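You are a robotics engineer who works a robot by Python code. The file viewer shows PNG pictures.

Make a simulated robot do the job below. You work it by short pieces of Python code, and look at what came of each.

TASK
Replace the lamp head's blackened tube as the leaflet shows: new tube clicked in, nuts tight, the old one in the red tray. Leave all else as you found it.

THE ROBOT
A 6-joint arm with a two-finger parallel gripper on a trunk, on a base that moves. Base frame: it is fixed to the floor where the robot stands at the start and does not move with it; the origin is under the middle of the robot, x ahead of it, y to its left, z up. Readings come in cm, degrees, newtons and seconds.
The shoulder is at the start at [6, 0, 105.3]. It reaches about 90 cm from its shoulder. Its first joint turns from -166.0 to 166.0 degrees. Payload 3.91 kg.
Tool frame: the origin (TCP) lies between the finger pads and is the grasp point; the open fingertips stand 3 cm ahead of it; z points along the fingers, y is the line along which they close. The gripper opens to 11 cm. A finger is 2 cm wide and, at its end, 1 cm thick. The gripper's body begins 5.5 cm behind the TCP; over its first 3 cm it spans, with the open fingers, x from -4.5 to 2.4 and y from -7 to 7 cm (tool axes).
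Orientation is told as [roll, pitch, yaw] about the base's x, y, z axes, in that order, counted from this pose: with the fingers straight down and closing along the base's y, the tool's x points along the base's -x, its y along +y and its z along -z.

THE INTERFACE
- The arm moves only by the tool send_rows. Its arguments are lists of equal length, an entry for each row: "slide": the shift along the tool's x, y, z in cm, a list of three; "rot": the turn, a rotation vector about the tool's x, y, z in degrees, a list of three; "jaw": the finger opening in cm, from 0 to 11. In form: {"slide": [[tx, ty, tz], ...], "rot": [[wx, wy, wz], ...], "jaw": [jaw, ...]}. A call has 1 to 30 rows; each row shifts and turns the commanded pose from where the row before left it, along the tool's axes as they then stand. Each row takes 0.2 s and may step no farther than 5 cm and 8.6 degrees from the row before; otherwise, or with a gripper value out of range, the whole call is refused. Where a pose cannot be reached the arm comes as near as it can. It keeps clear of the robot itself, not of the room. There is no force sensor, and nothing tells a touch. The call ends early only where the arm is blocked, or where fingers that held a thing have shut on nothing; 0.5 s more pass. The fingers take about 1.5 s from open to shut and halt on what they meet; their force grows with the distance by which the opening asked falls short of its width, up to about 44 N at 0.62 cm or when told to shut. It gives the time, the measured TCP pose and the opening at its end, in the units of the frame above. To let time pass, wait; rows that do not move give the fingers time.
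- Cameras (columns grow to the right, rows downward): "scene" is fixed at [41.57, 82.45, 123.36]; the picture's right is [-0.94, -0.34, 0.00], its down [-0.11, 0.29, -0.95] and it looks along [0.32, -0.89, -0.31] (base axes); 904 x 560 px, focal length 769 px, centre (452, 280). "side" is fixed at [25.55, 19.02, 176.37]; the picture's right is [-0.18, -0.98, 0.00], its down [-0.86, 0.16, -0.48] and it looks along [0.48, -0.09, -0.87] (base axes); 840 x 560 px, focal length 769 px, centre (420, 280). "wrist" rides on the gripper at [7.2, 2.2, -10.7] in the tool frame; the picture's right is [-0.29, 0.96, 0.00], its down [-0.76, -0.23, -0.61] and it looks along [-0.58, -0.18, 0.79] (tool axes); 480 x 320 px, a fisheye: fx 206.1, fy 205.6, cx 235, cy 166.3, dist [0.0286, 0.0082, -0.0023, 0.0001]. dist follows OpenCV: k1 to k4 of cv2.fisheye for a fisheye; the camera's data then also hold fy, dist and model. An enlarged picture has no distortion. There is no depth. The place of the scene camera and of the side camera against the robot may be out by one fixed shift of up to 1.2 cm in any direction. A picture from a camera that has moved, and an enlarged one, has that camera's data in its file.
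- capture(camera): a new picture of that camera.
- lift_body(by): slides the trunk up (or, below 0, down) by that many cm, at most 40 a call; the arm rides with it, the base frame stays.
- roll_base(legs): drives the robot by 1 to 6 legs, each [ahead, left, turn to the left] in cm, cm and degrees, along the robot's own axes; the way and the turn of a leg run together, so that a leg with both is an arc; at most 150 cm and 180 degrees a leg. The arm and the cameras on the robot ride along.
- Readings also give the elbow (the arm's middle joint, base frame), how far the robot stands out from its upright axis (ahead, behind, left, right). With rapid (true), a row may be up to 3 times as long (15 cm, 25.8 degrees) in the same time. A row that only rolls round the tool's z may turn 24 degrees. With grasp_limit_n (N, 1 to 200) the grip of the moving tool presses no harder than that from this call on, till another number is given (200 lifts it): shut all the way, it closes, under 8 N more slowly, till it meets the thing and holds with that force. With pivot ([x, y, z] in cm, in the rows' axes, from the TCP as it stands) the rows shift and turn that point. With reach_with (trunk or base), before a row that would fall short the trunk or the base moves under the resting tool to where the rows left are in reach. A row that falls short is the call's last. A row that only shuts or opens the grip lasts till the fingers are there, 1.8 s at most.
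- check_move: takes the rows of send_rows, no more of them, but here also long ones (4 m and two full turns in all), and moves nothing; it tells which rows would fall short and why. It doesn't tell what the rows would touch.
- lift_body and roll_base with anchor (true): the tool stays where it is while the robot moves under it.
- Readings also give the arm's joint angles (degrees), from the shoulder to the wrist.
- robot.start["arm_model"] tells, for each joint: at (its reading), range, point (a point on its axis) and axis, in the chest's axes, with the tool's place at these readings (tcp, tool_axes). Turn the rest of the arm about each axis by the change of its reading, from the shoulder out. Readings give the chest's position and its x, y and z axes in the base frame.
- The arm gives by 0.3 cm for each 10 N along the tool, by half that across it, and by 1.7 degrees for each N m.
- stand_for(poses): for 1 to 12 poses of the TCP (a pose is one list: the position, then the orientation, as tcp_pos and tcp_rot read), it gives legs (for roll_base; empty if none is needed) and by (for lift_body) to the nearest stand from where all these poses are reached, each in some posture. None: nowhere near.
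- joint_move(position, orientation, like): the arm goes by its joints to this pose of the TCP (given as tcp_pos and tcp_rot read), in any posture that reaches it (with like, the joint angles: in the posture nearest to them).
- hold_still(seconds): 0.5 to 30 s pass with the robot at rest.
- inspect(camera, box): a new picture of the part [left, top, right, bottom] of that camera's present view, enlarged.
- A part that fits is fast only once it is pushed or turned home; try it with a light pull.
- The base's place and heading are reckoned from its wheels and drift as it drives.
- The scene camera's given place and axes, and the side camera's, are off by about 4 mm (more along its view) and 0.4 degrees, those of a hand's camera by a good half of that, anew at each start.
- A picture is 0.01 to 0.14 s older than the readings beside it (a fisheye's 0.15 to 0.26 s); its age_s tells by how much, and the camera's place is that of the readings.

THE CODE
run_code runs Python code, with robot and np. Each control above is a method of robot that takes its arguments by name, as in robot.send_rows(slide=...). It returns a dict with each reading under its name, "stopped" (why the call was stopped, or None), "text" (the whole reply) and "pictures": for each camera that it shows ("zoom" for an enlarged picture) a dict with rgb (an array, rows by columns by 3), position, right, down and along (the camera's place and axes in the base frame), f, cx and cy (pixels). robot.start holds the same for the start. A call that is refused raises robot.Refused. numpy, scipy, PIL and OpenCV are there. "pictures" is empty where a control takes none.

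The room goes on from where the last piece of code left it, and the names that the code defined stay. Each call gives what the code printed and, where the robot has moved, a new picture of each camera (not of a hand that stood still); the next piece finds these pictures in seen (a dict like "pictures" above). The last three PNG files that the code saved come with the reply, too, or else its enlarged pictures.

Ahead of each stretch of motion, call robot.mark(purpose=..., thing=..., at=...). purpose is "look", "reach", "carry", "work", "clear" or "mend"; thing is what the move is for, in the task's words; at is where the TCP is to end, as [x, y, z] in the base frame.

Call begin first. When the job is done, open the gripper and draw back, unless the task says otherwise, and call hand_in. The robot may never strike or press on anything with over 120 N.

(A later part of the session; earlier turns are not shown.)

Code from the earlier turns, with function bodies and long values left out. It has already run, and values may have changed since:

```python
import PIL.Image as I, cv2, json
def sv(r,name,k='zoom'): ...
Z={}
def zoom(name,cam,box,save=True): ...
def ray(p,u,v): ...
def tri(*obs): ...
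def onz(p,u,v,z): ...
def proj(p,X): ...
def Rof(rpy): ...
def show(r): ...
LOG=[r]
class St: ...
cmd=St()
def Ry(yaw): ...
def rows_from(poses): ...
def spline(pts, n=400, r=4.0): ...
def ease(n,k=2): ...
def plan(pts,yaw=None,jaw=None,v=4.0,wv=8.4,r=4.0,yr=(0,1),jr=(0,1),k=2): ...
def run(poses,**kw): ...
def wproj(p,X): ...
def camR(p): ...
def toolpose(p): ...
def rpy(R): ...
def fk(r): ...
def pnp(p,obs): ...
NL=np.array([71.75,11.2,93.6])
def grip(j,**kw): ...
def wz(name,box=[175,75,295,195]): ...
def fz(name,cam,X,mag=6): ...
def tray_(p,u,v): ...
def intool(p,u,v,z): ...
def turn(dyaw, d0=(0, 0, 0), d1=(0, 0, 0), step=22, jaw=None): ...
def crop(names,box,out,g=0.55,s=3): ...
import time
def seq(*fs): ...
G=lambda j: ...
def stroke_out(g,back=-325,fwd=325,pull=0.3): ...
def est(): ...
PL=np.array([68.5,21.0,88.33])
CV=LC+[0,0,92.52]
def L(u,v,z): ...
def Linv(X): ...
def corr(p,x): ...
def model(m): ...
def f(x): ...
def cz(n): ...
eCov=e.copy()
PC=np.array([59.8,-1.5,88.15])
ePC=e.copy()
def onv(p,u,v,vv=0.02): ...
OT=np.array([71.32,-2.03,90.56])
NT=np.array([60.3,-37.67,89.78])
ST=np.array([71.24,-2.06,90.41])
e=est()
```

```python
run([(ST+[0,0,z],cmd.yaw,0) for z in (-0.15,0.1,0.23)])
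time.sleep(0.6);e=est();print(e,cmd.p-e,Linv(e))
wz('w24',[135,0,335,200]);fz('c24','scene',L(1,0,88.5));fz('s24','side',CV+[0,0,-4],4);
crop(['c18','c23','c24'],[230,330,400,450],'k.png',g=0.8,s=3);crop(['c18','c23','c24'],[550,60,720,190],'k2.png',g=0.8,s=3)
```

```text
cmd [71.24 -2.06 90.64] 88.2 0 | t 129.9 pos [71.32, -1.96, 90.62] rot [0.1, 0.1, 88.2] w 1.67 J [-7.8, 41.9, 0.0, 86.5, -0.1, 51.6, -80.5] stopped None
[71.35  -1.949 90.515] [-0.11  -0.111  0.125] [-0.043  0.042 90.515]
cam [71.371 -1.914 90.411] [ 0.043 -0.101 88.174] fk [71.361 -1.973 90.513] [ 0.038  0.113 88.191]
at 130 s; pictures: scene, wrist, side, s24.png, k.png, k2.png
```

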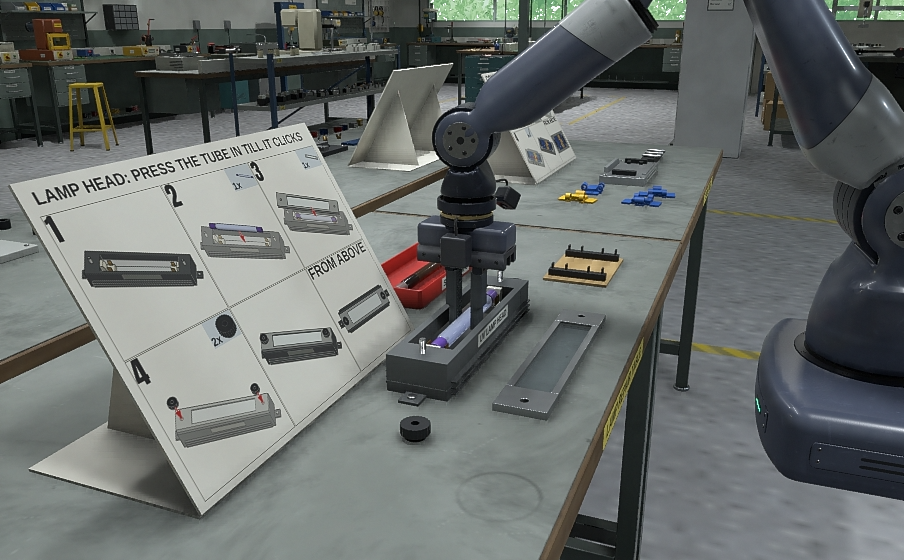

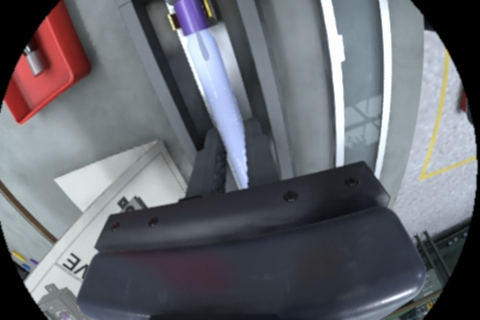

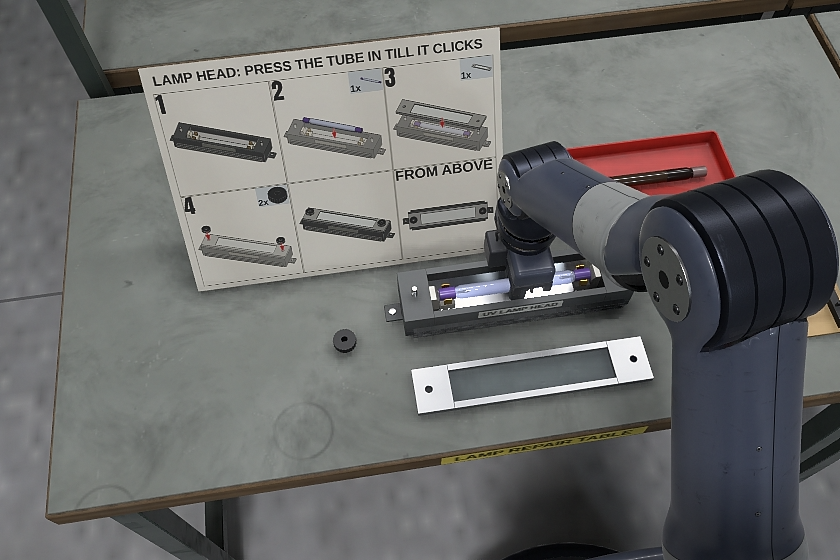

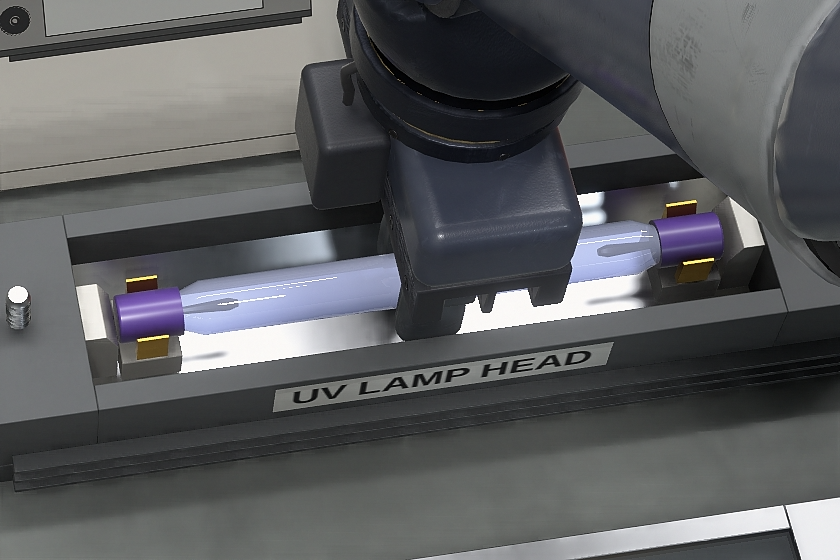

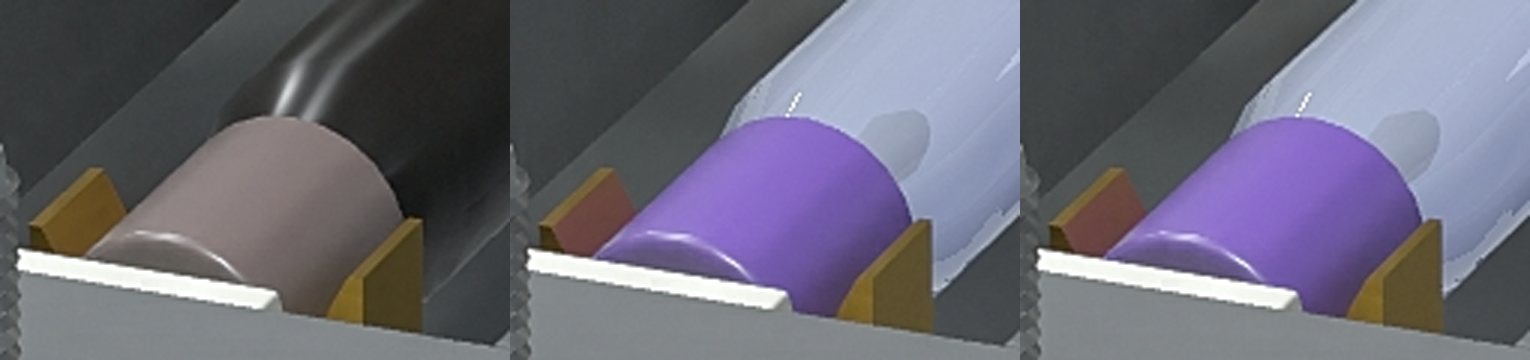

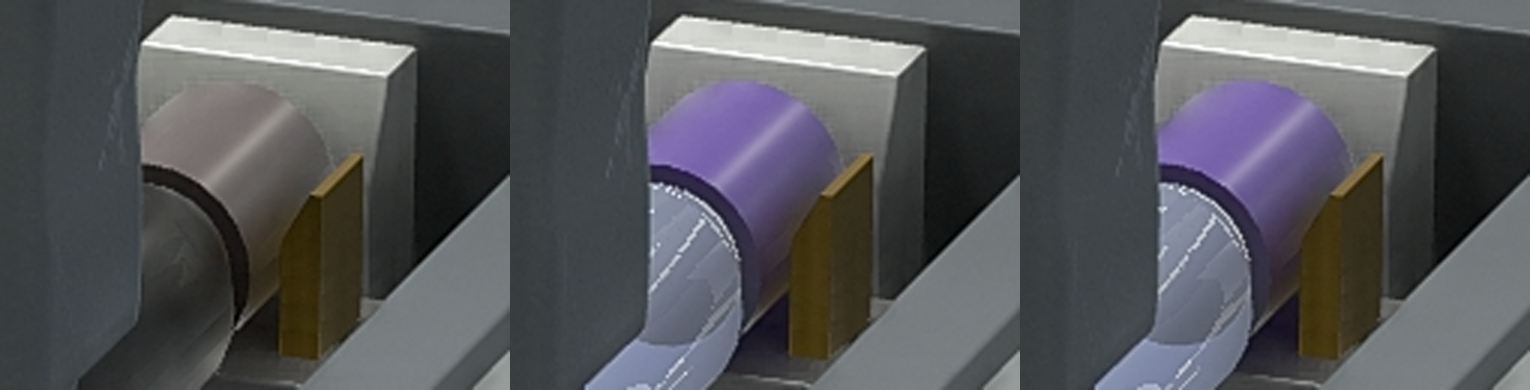

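```python
run([(ST+[0,0,0.3],cmd.yaw,0)])
time.sleep(0.6);e=est();print(e,cmd.p-e);fz('c25','scene',L(1,0,88.5))
def shift(a,b,box):
    A=cv2.cvtColor(Z[a]['rgb'],cv2.COLOR_RGB2GRAY).astype(np.float32);B=cv2.cvtColor(Z[b]['rgb'],cv2.COLOR_RGB2GRAY).astype(np.float32)
    T=A[box[1]:box[3],box[0]:box[2]];m=cv2.matchTemplate(B,T,cv2.TM_CCOEFF_NORMED);_,mx,_,l=cv2.minMaxLoc(m);return l[0]-box[0],l[1]-box[1],round(mx,2)
sft=shift('c24','c25',[290,350,355,400]);print(sft,shift('c24','c25',[520,150,600,230]))
if abs(sft[1])<=1:
    robot.mark(purpose='clear',thing='new tube',at=(ST+[0,0,4]).tolist())
    grip(2.6);time.sleep(0.6);e=est();print(e,cmd.p-e);fz('c26','scene',L(1,0,88.5))
    crop(['c25','c26'],[230,60,720,450],'k.png',g=0.7,s=1.6)
```

```text
cmd [71.24 -2.06 90.71] 88.2 0 | t 130.3 pos [71.32, -1.96, 90.62] rot [0.1, 0.1, 88.2] w 1.67 J [-7.8, 41.9, 0.0, 86.6, -0.1, 51.6, -80.5] stopped None
[71.331 -1.953 90.502] [-0.091 -0.107  0.208]
(0, 0, 1.0) (0, 0, 1.0)
cmd [71.24 -2.06 90.71] 88.2 2.6 | t 131.7 pos [71.34, -1.9, 90.62] rot [0.2, 0.1, 88.2] w 2.57 J [-7.8, 41.7, 0.0, 86.6, -0.1, 51.8, -80.5] stopped None
[71.314 -1.933 90.623] [-0.074 -0.127  0.087]
at 132 s; pictures: scene, wrist, side, c25.png, c26.png, k.png
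```

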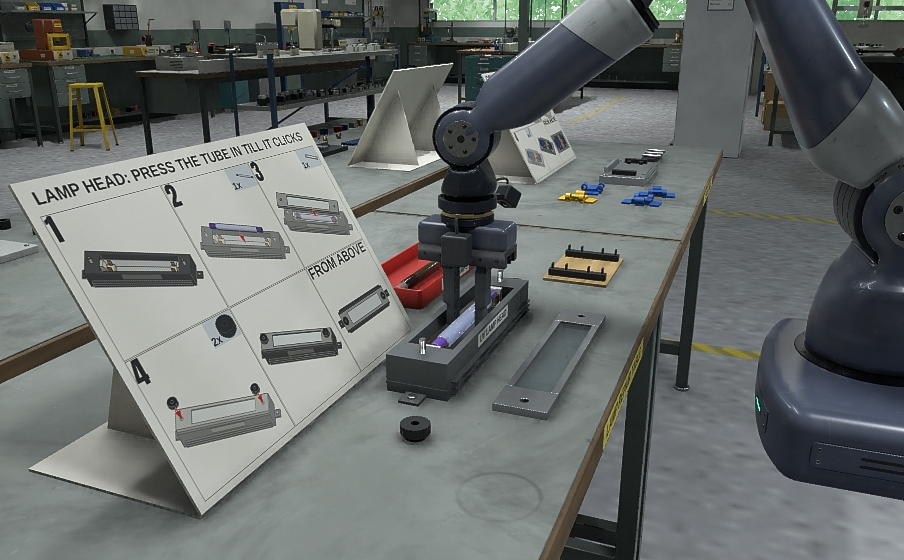

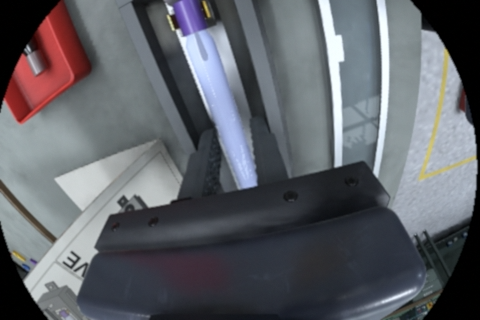

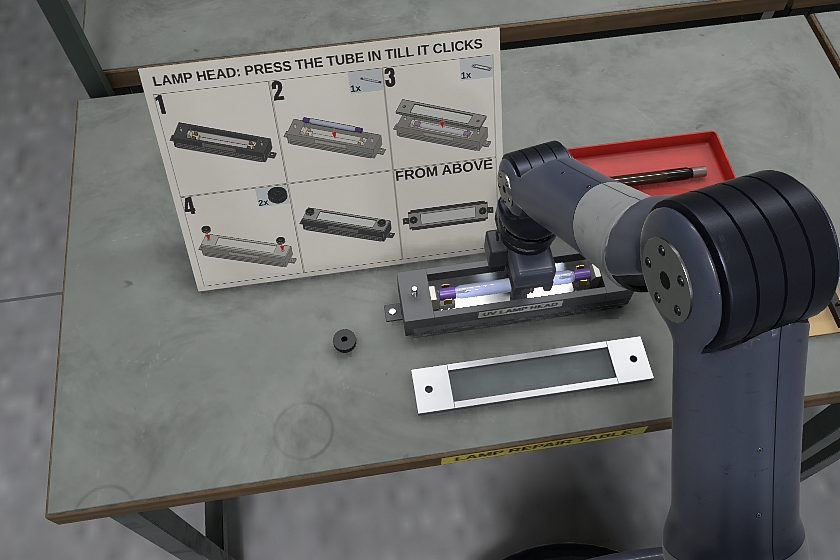

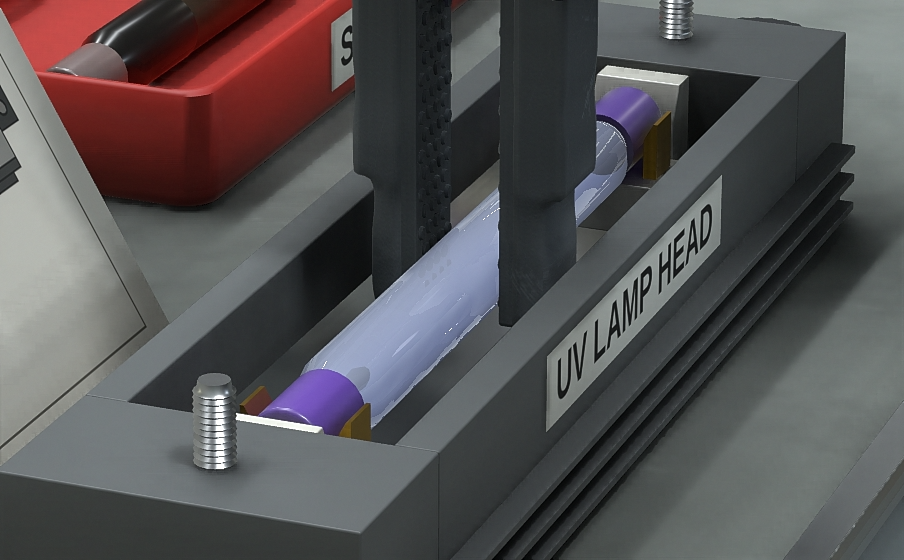

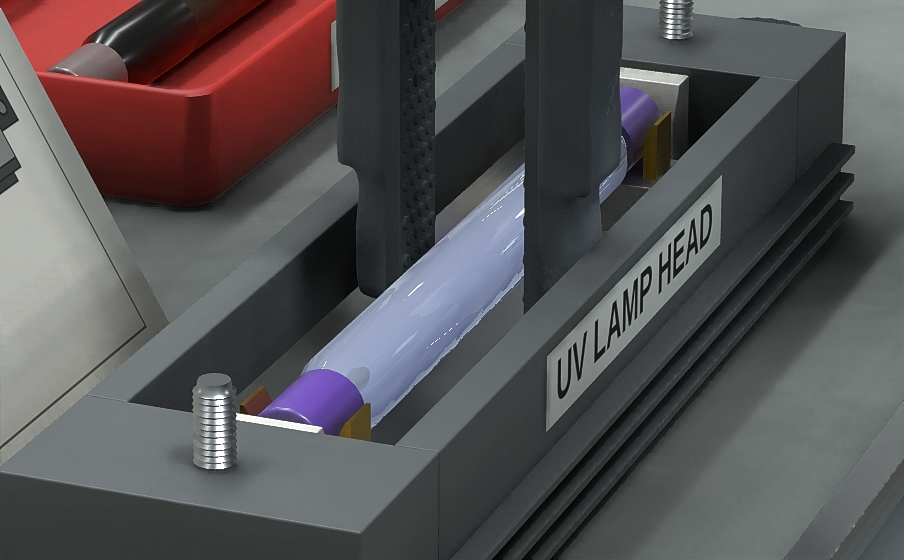

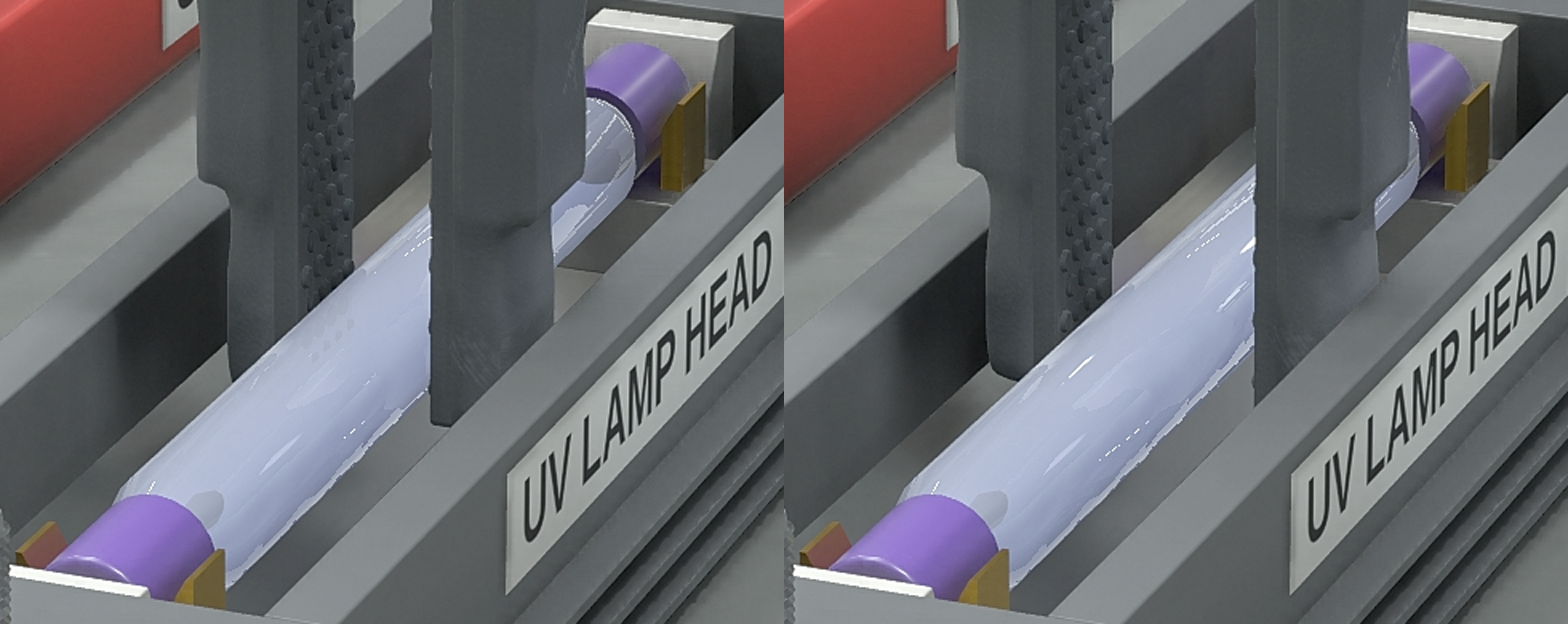

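```python
robot.mark(purpose='reach',thing='cover',at=PC.tolist())
run(plan([cmd.p+[0,0,4.8],PC+[0,0,7.0],PC],yaw=88.05,jaw=7.3,v=2.8,r=2.5,jr=(0.17,0.7),k=3))
time.sleep(0.5);e=est();print(e,cmd.p-e,ePC)
wz('w27',[135,0,335,200]);fz('c27','scene',PC+[0,1.5,-2],4);fz('c27b','scene',L(1,0,88.5));crop(['w16','w27'],[0,0,480,480],'k.png',g=0.8,s=1.5)
```

```text
cmd [59.8  -1.5  88.15] 88.0 7.299999999999999 | t 134.1 pos [59.9, -1.36, 88.2] rot [0.1, -0.2, 88.2] w 7.25 J [-11.1, 33.2, 0.0, 109.8, 0.4, 37.0, -77.6] stopped None
[59.835 -1.357 88.121] [-0.035 -0.143  0.029] [59.764 -1.369 88.088]
cam [59.825 -1.36  88.013] [ 0.048 -0.279 87.979] fk [59.78  -1.351 88.149] [ 0.074 -0.193 88.208]
at 134 s; pictures: scene, wrist, side, c27.png, c27b.png, k.png
```

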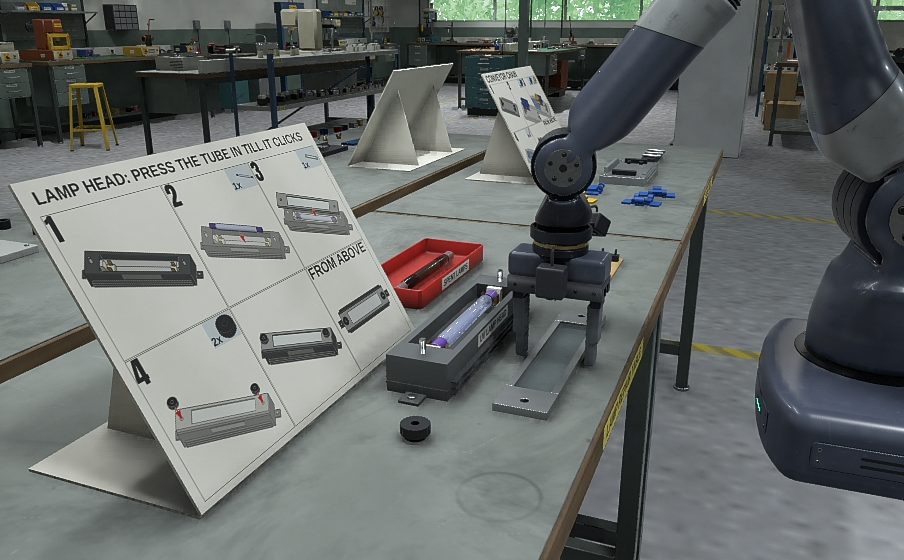

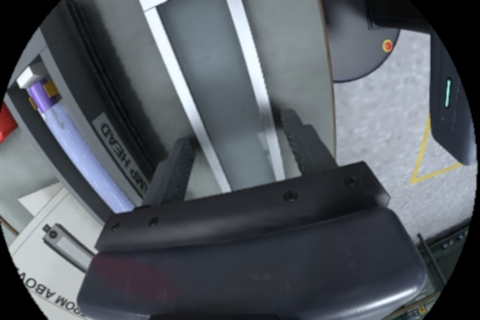

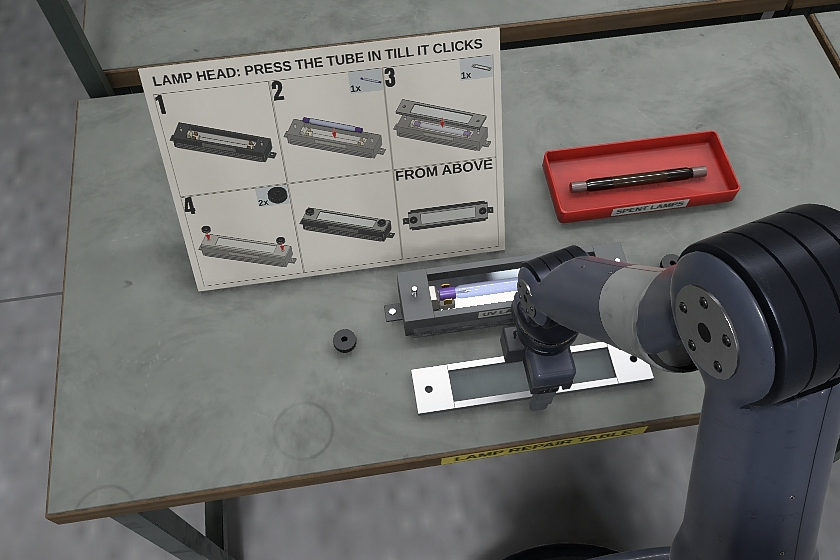

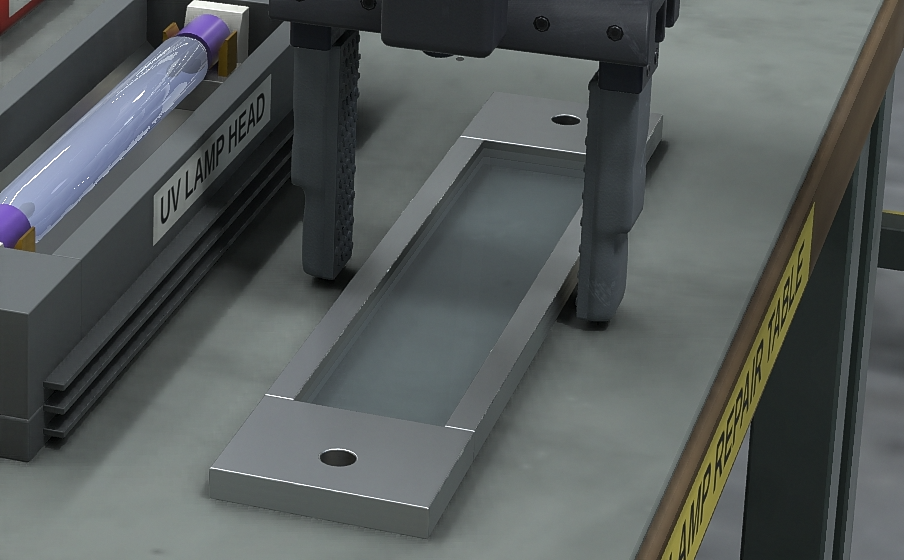

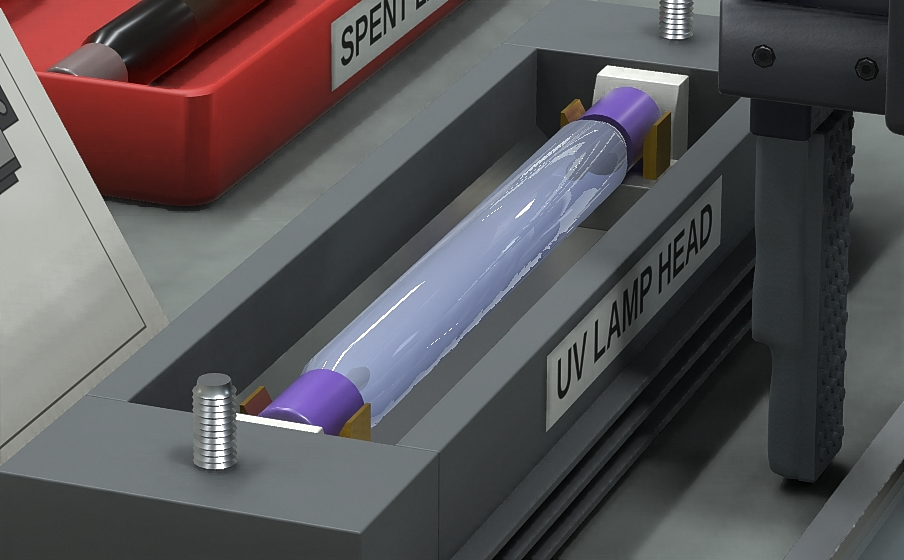

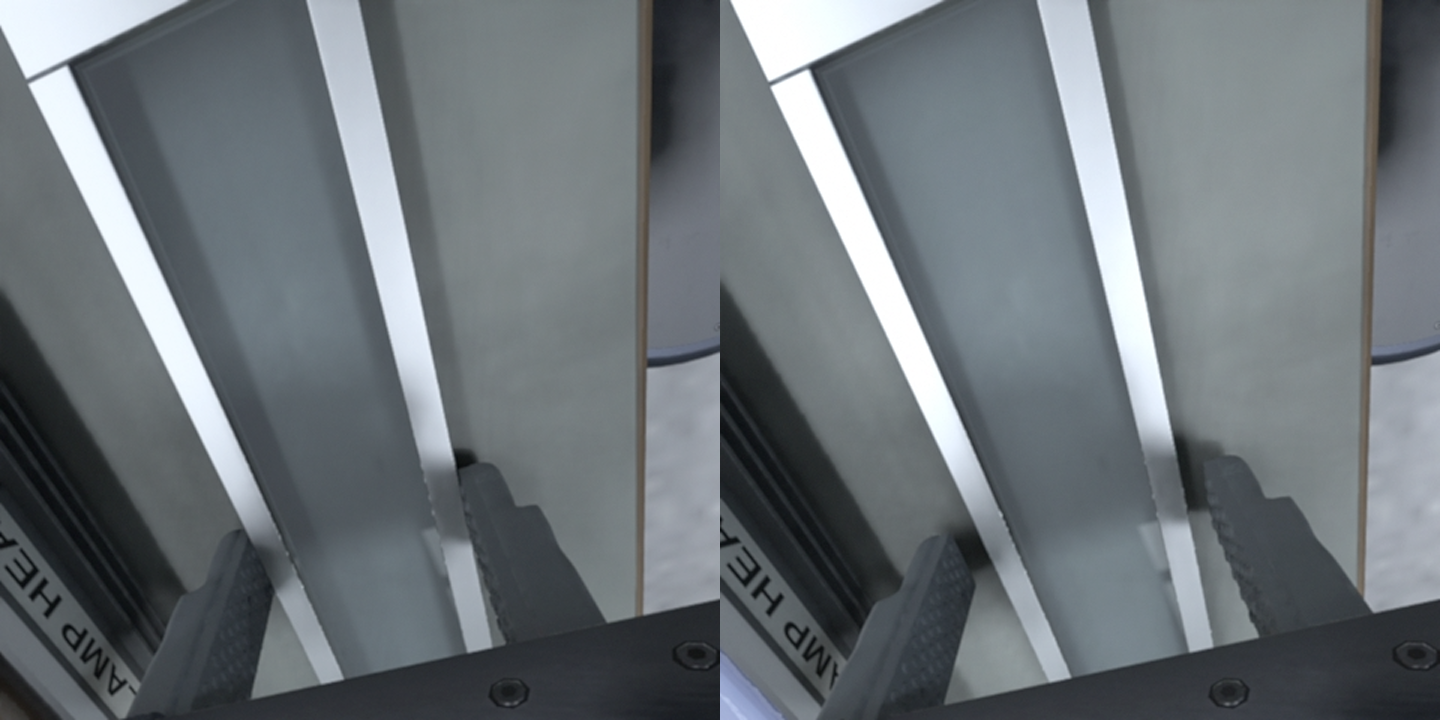

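```python
g=PC+[-0.05,0,-0.15]
run([(g,87.95,6.8),(g,87.95,0.0)],grasp_limit_n=32)
time.sleep(0.3);wz('w28a',[135,0,335,200])
assert 5.6<LOG[-1]['width']<6.1
H=np.array([71.28,-1.88,94.6])
robot.mark(purpose='carry',thing='cover',at=[71.28,-1.88,92.4])
run(plan([g+[0,0,8.2],H+[0,0,1.9],H],yaw=88.1,v=2.4,r=2.5,k=3))
time.sleep(0.5);e=est();print(e,cmd.p-e,eCov)
wz('w28',[135,0,335,200]);fz('c28','scene',CV+[0,1.5,-1],5);fz('s28','side',CV+[0,2,-2],3.5);zoom('w28b','wrist',[0,50,90,140]);
```

```text
cmd [59.75 -1.5  88.  ] 88.0 0.0 | t 135.5 pos [59.8, -1.37, 88.09] rot [0.2, 0.0, 87.7] w 5.83 J [-11.2, 33.4, 0.0, 109.8, 0.1, 36.9, -76.8] stopped None
cam [59.668 -1.28  88.025] [ 0.153 -0.243 87.648] fk [59.757 -1.367 88.016] [ 0.133  0.001 87.748]
cmd [71.28 -1.88 94.6 ] 88.1 0.0 | t 138.3 pos [71.38, -1.77, 94.54] rot [0.2, 0.0, 87.7] w 5.83 J [-7.9, 37.8, 0.0, 85.1, 0.1, 57.3, -80.1] stopped None
[71.319 -1.834 94.526] [-0.039 -0.046  0.074] [71.316 -1.721 92.441]
cam [71.335 -1.888 94.552] [ 0.161 -0.144 87.647] fk [71.242 -1.845 94.485] [ 0.256 -0.013 87.774]
at 138 s; pictures: scene, wrist, side, c28.png, s28.png, w28b.png
```

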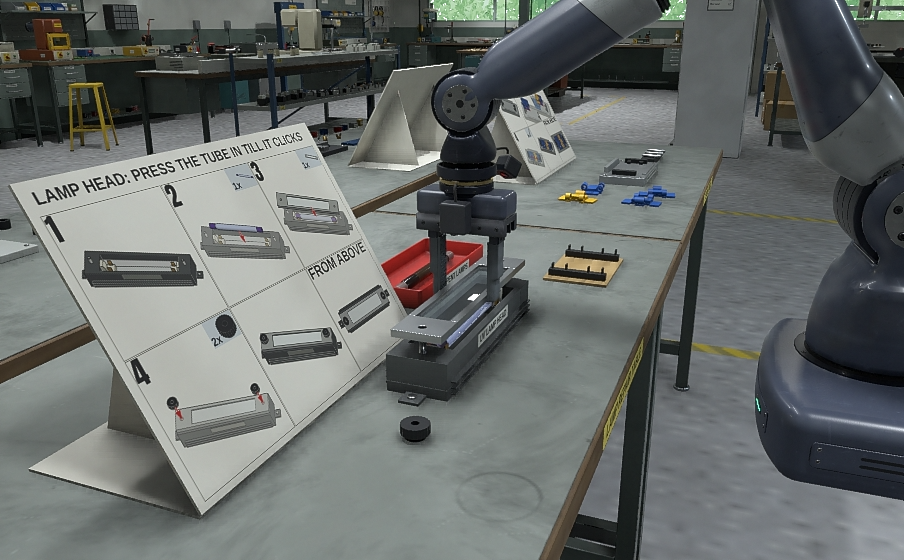

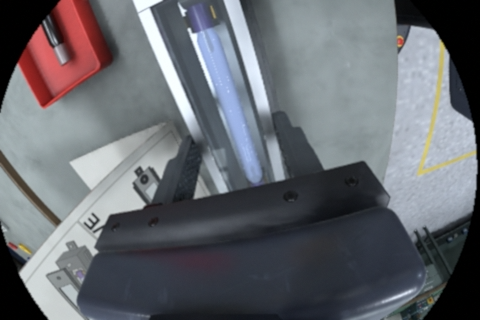

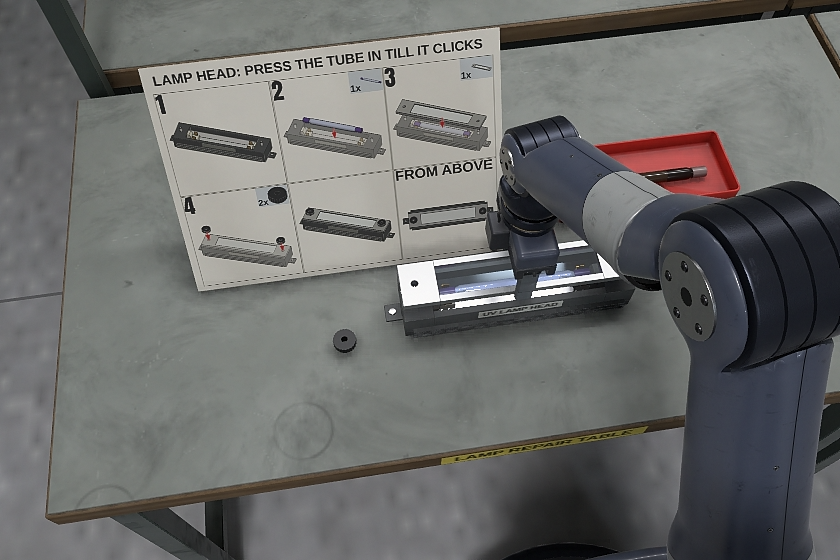

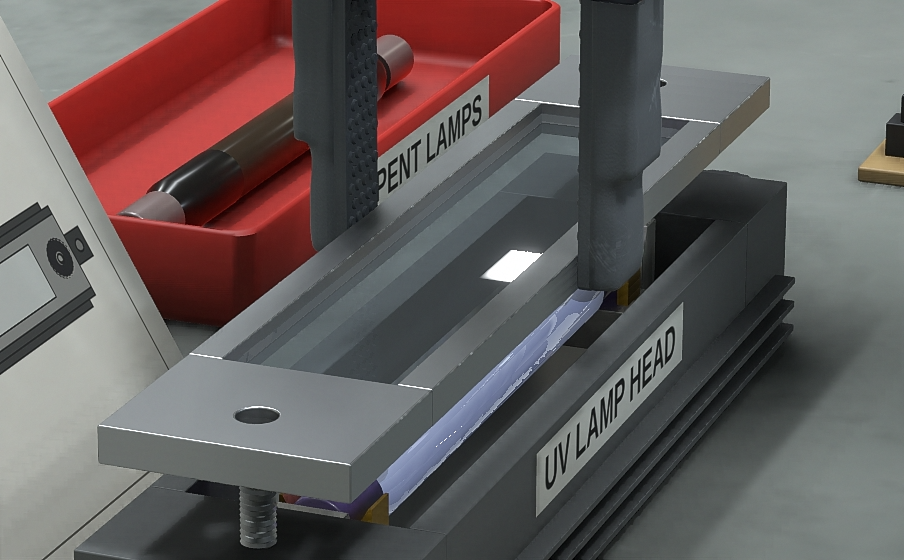

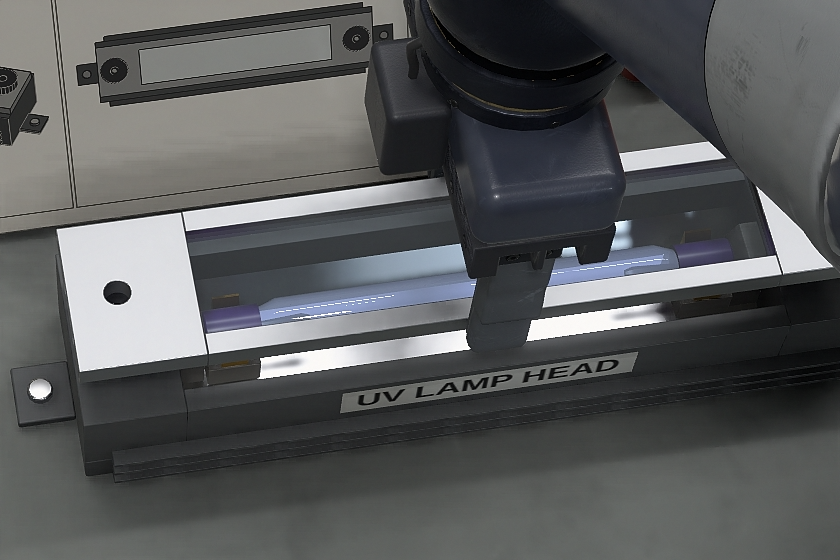

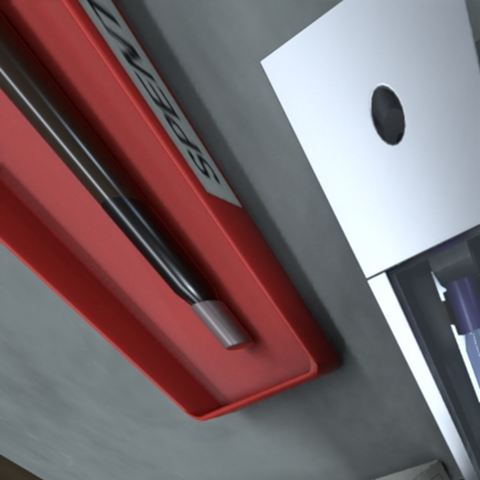

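```python
for n,a,b in [('holeL',('s28',117.5,292.5),('c28',257,415)),('seamLn',('s28',207,354.5),('c28',431,389.5)),('seamRn',('s28',781,274),('c28',720,123)),('seamLf',('s28',181.5,212),('c28',190,354))]:
    X,er=tri((cz(a[0]),*a[1:]),(cz(b[0]),*b[1:]));print(n,Linv(X),er)
```

```text
holeL [13.157  0.019 92.217] [0.003, 0.003]
seamLn [10.424 -2.931 92.231] [0.01, 0.01]
seamRn [-10.351  -2.978  92.24 ] [0.017, 0.017]
seamLf [10.365  2.921 92.22 ] [0.016, 0.016]
at 138 s; pictures: none, as the robot has not moved
```

```python
run(plan([H+[0.02,0,-2.2]],v=0.5))
time.sleep(0.5);e=est();print(e,cmd.p-e,eCov)
fz('c29','scene',CV+[0,1.5,-2],5);fz('s29','side',CV+[0,2,-2],3.5);
print(shift('c14','c29',[90,400,440,550]),shift('c14','c29',[670,100,775,180]))
fz('sNL','side',PL-[0,0,2]);fz('cNL','scene',PL-[0,0,2]);crop(['c14','c29'],[50,60,820,560],'k.png',g=0.8,s=1)
```

```text
cmd [71.3  -1.88 92.4 ] 88.1 0.0 | t 140.2 pos [71.29, -1.89, 92.28] rot [0.2, 0.0, 87.7] w 5.83 J [-7.9, 39.9, 0.0, 85.9, 0.1, 54.3, -80.0] stopped None
[71.283 -1.84  92.32 ] [ 0.017 -0.04   0.08 ] [71.316 -1.721 92.441]
(1, -1, 0.87) (1, -1, 0.96)
at 140 s; pictures: scene, wrist, side, sNL.png, cNL.png, k.png
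```

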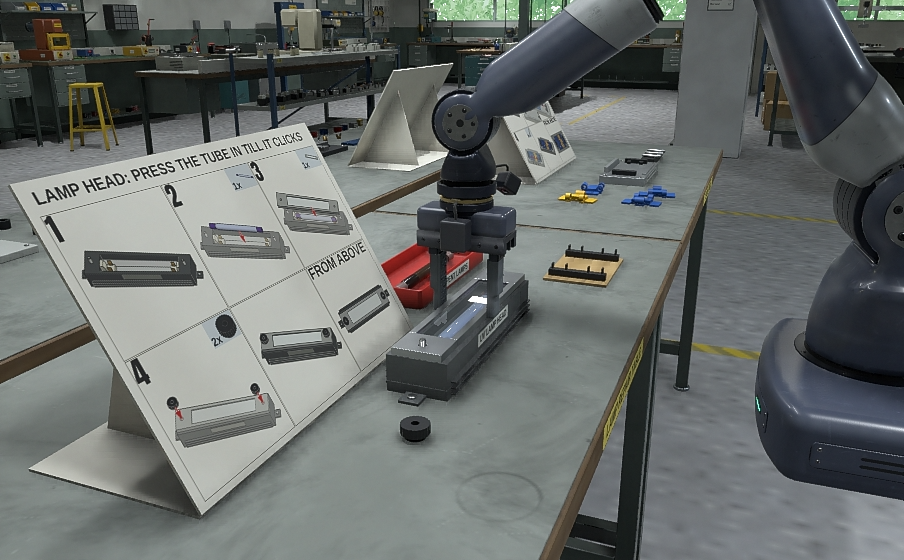

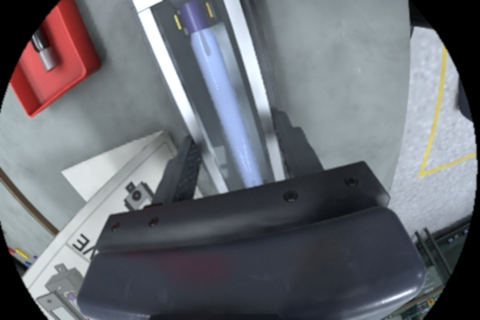

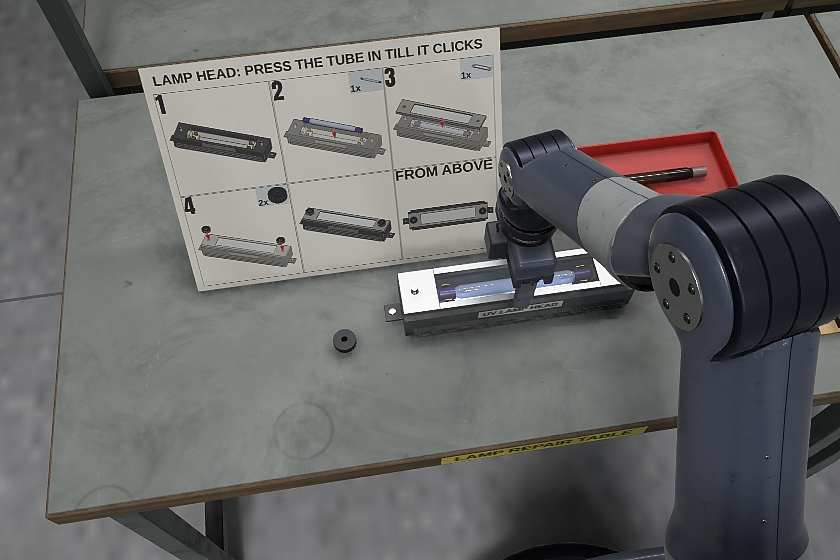

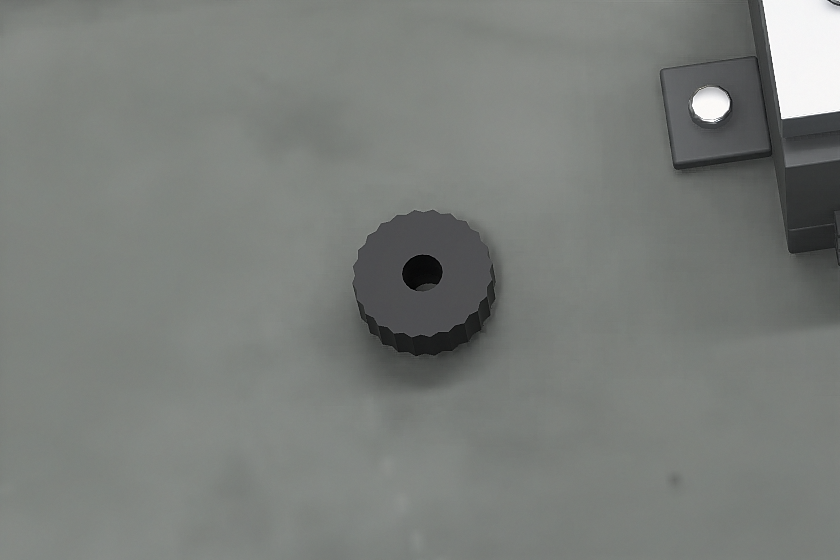

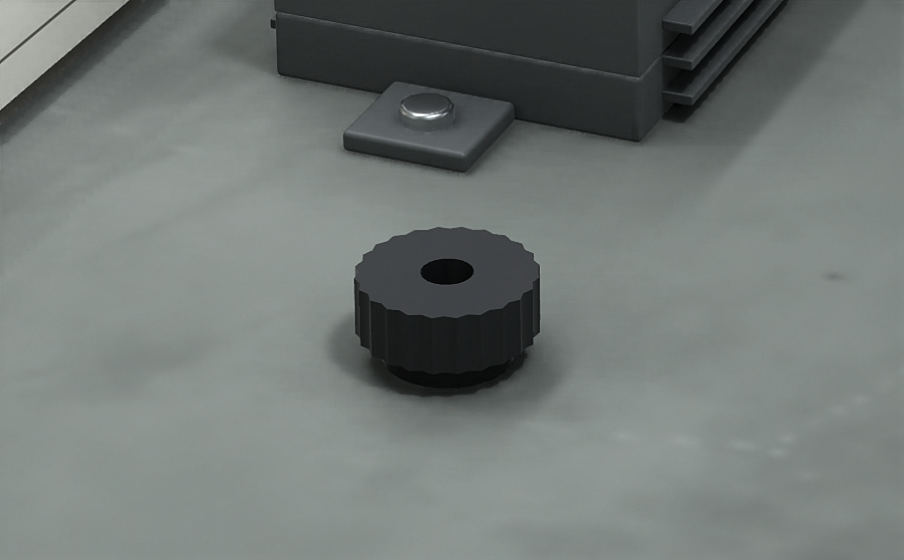

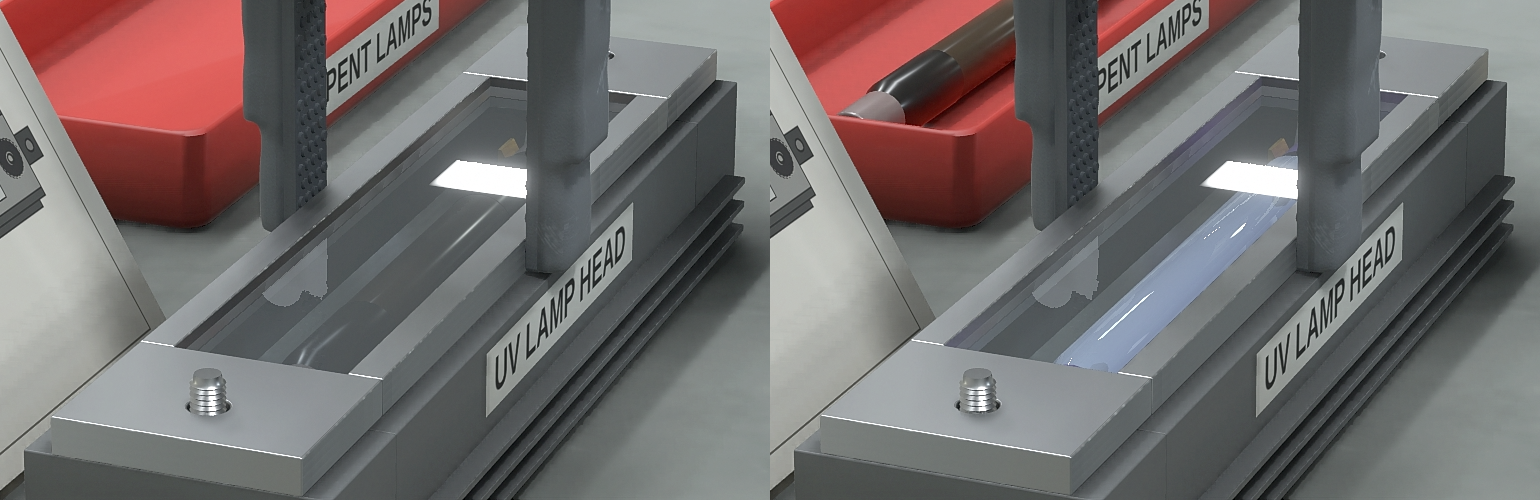

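```python
X,er=tri((cz('sNL'),422.5,273),(cz('cNL'),447,271.5));print(X,er)
robot.mark(purpose='clear',thing='cover',at=(cmd.p+[0,0,4]).tolist())
grip(7.0)
g=np.array([X[0]-0.08,X[1]-0.05,88.25])
robot.mark(purpose='reach',thing='left nut',at=g.tolist())
run(plan([cmd.p+[0,0,4.2],g+[0,0,8],g],yaw=125,jaw=4.2,v=3.5,r=3.2,yr=(0.1,0.9),jr=(0.12,0.7),k=3))
grip(0.0,grasp_limit_n=200)
time.sleep(0.4);e=est();print(e,cmd.p-e)
wz('w30');fz('c30','scene',PL-[0,0,2]);
```

```text
[68.636 21.055 86.324] [0.001, 0.001]
cmd [71.3  -1.88 92.4 ] 88.1 7.0 | t 140.9 pos [71.29, -1.93, 92.26] rot [0.3, 0.0, 88.3] w 6.99 J [-7.9, 40.0, 0.0, 85.9, 0.1, 54.3, -80.6] stopped None
cmd [68.556 21.005 88.25 ] 125.0 4.2 | t 143.9 pos [68.6, 21.22, 88.25] rot [0.2, 0.0, 124.8] w 4.11 J [-34.2, 51.1, 0.0, 73.7, -0.1, 55.3, -90.7] stopped None
cmd [68.556 21.005 88.25 ] 125.0 0.0 | t 144.4 pos [68.61, 21.2, 88.26] rot [0.3, 0.0, 124.8] w 2.85 J [-34.2, 51.2, 0.0, 73.6, -0.1, 55.4, -90.7] stopped None
[68.508 21.158 88.22 ] [ 0.048 -0.153  0.03 ]
cam [68.442 21.191 88.149] [  0.255   0.008 124.777] fk [68.473 21.085 88.252] [  0.269   0.116 124.786]
at 144 s; pictures: scene, wrist, side, w30.png, c30.png
```

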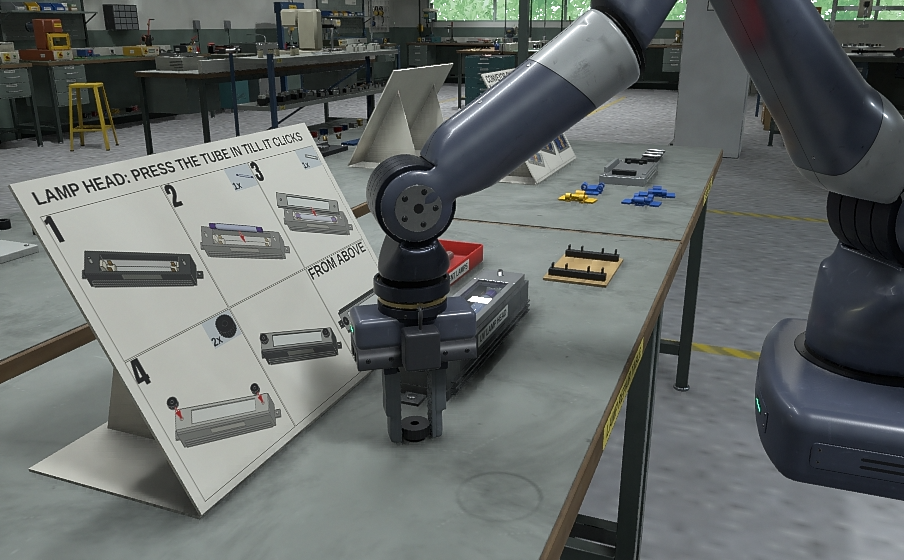

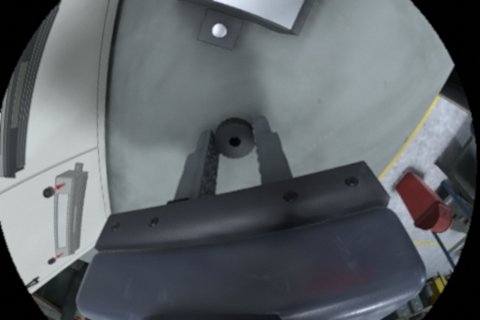

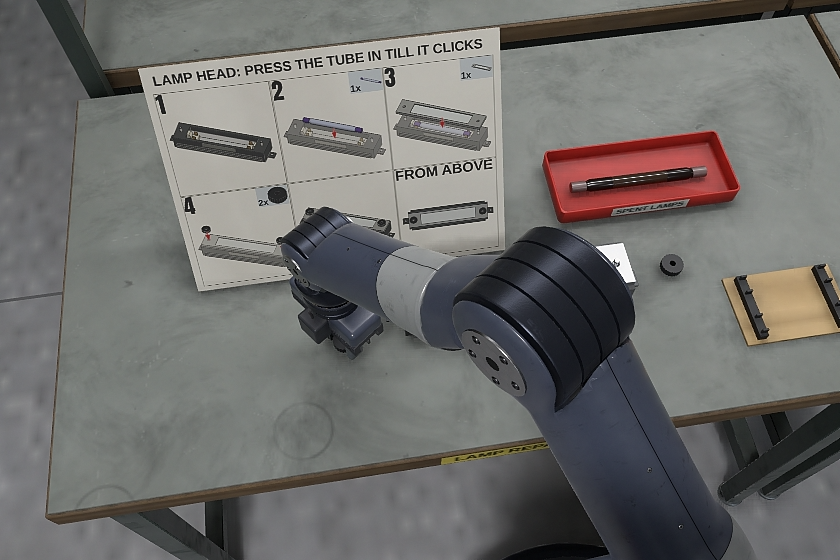

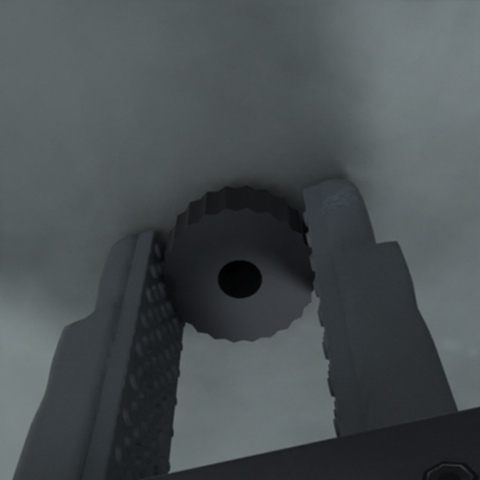

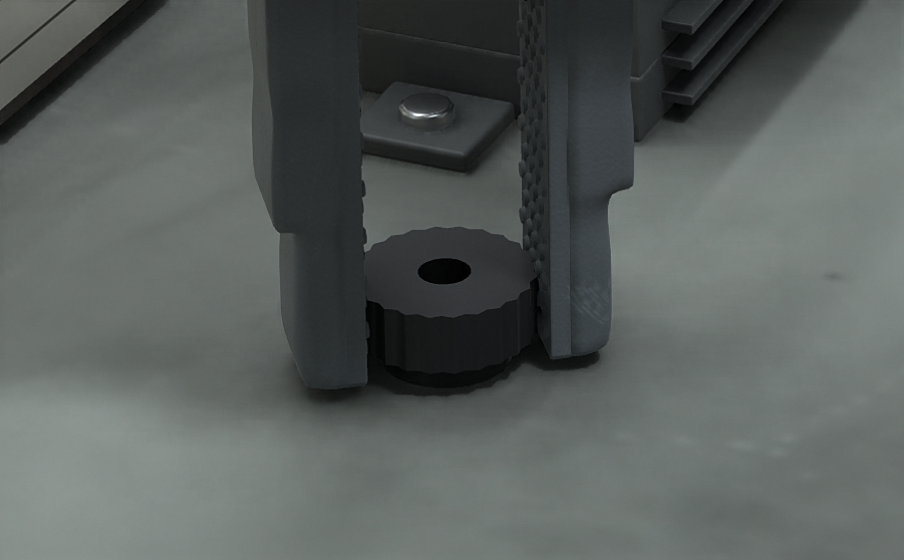

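```python
H=np.array([71.72,11.23,94.7])
robot.mark(purpose='carry',thing='left nut',at=[71.72,11.23,94.1])
run(plan([cmd.p+[0,0,8.0],H+[0,0,2.2],H],yaw=186,v=2.6,r=2.2,yr=(0.05,0.92),k=3))
time.sleep(0.5);e=est();print(e,cmd.p-e,Linv(e))
wz('w31');fz('c31','scene',NL-[0,0,1.5]);fz('s31','side',NL-[0,0,1.5]);crop(['c7_0','c31'],[340,190,570,430],'k.png',s=2.5)
```

```text
cmd [71.72 11.23 94.7 ] 186.0 0.0 | t 147.2 pos [71.74, 11.33, 94.69] rot [0.3, 0.0, -174.1] w 2.85 J [-23.0, 42.7, 0.0, 76.1, -0.3, 61.2, -162.9] stopped None
[71.736 11.376 94.705] [-0.016 -0.146 -0.005] [13.287 -0.017 94.705]
cam [71.785 11.473 94.689] [   0.177   -0.131 -174.254] fk [71.683 11.324 94.735] [   0.298    0.031 -174.126]
at 147 s; pictures: scene, wrist, side, c31.png, s31.png, k.png
```

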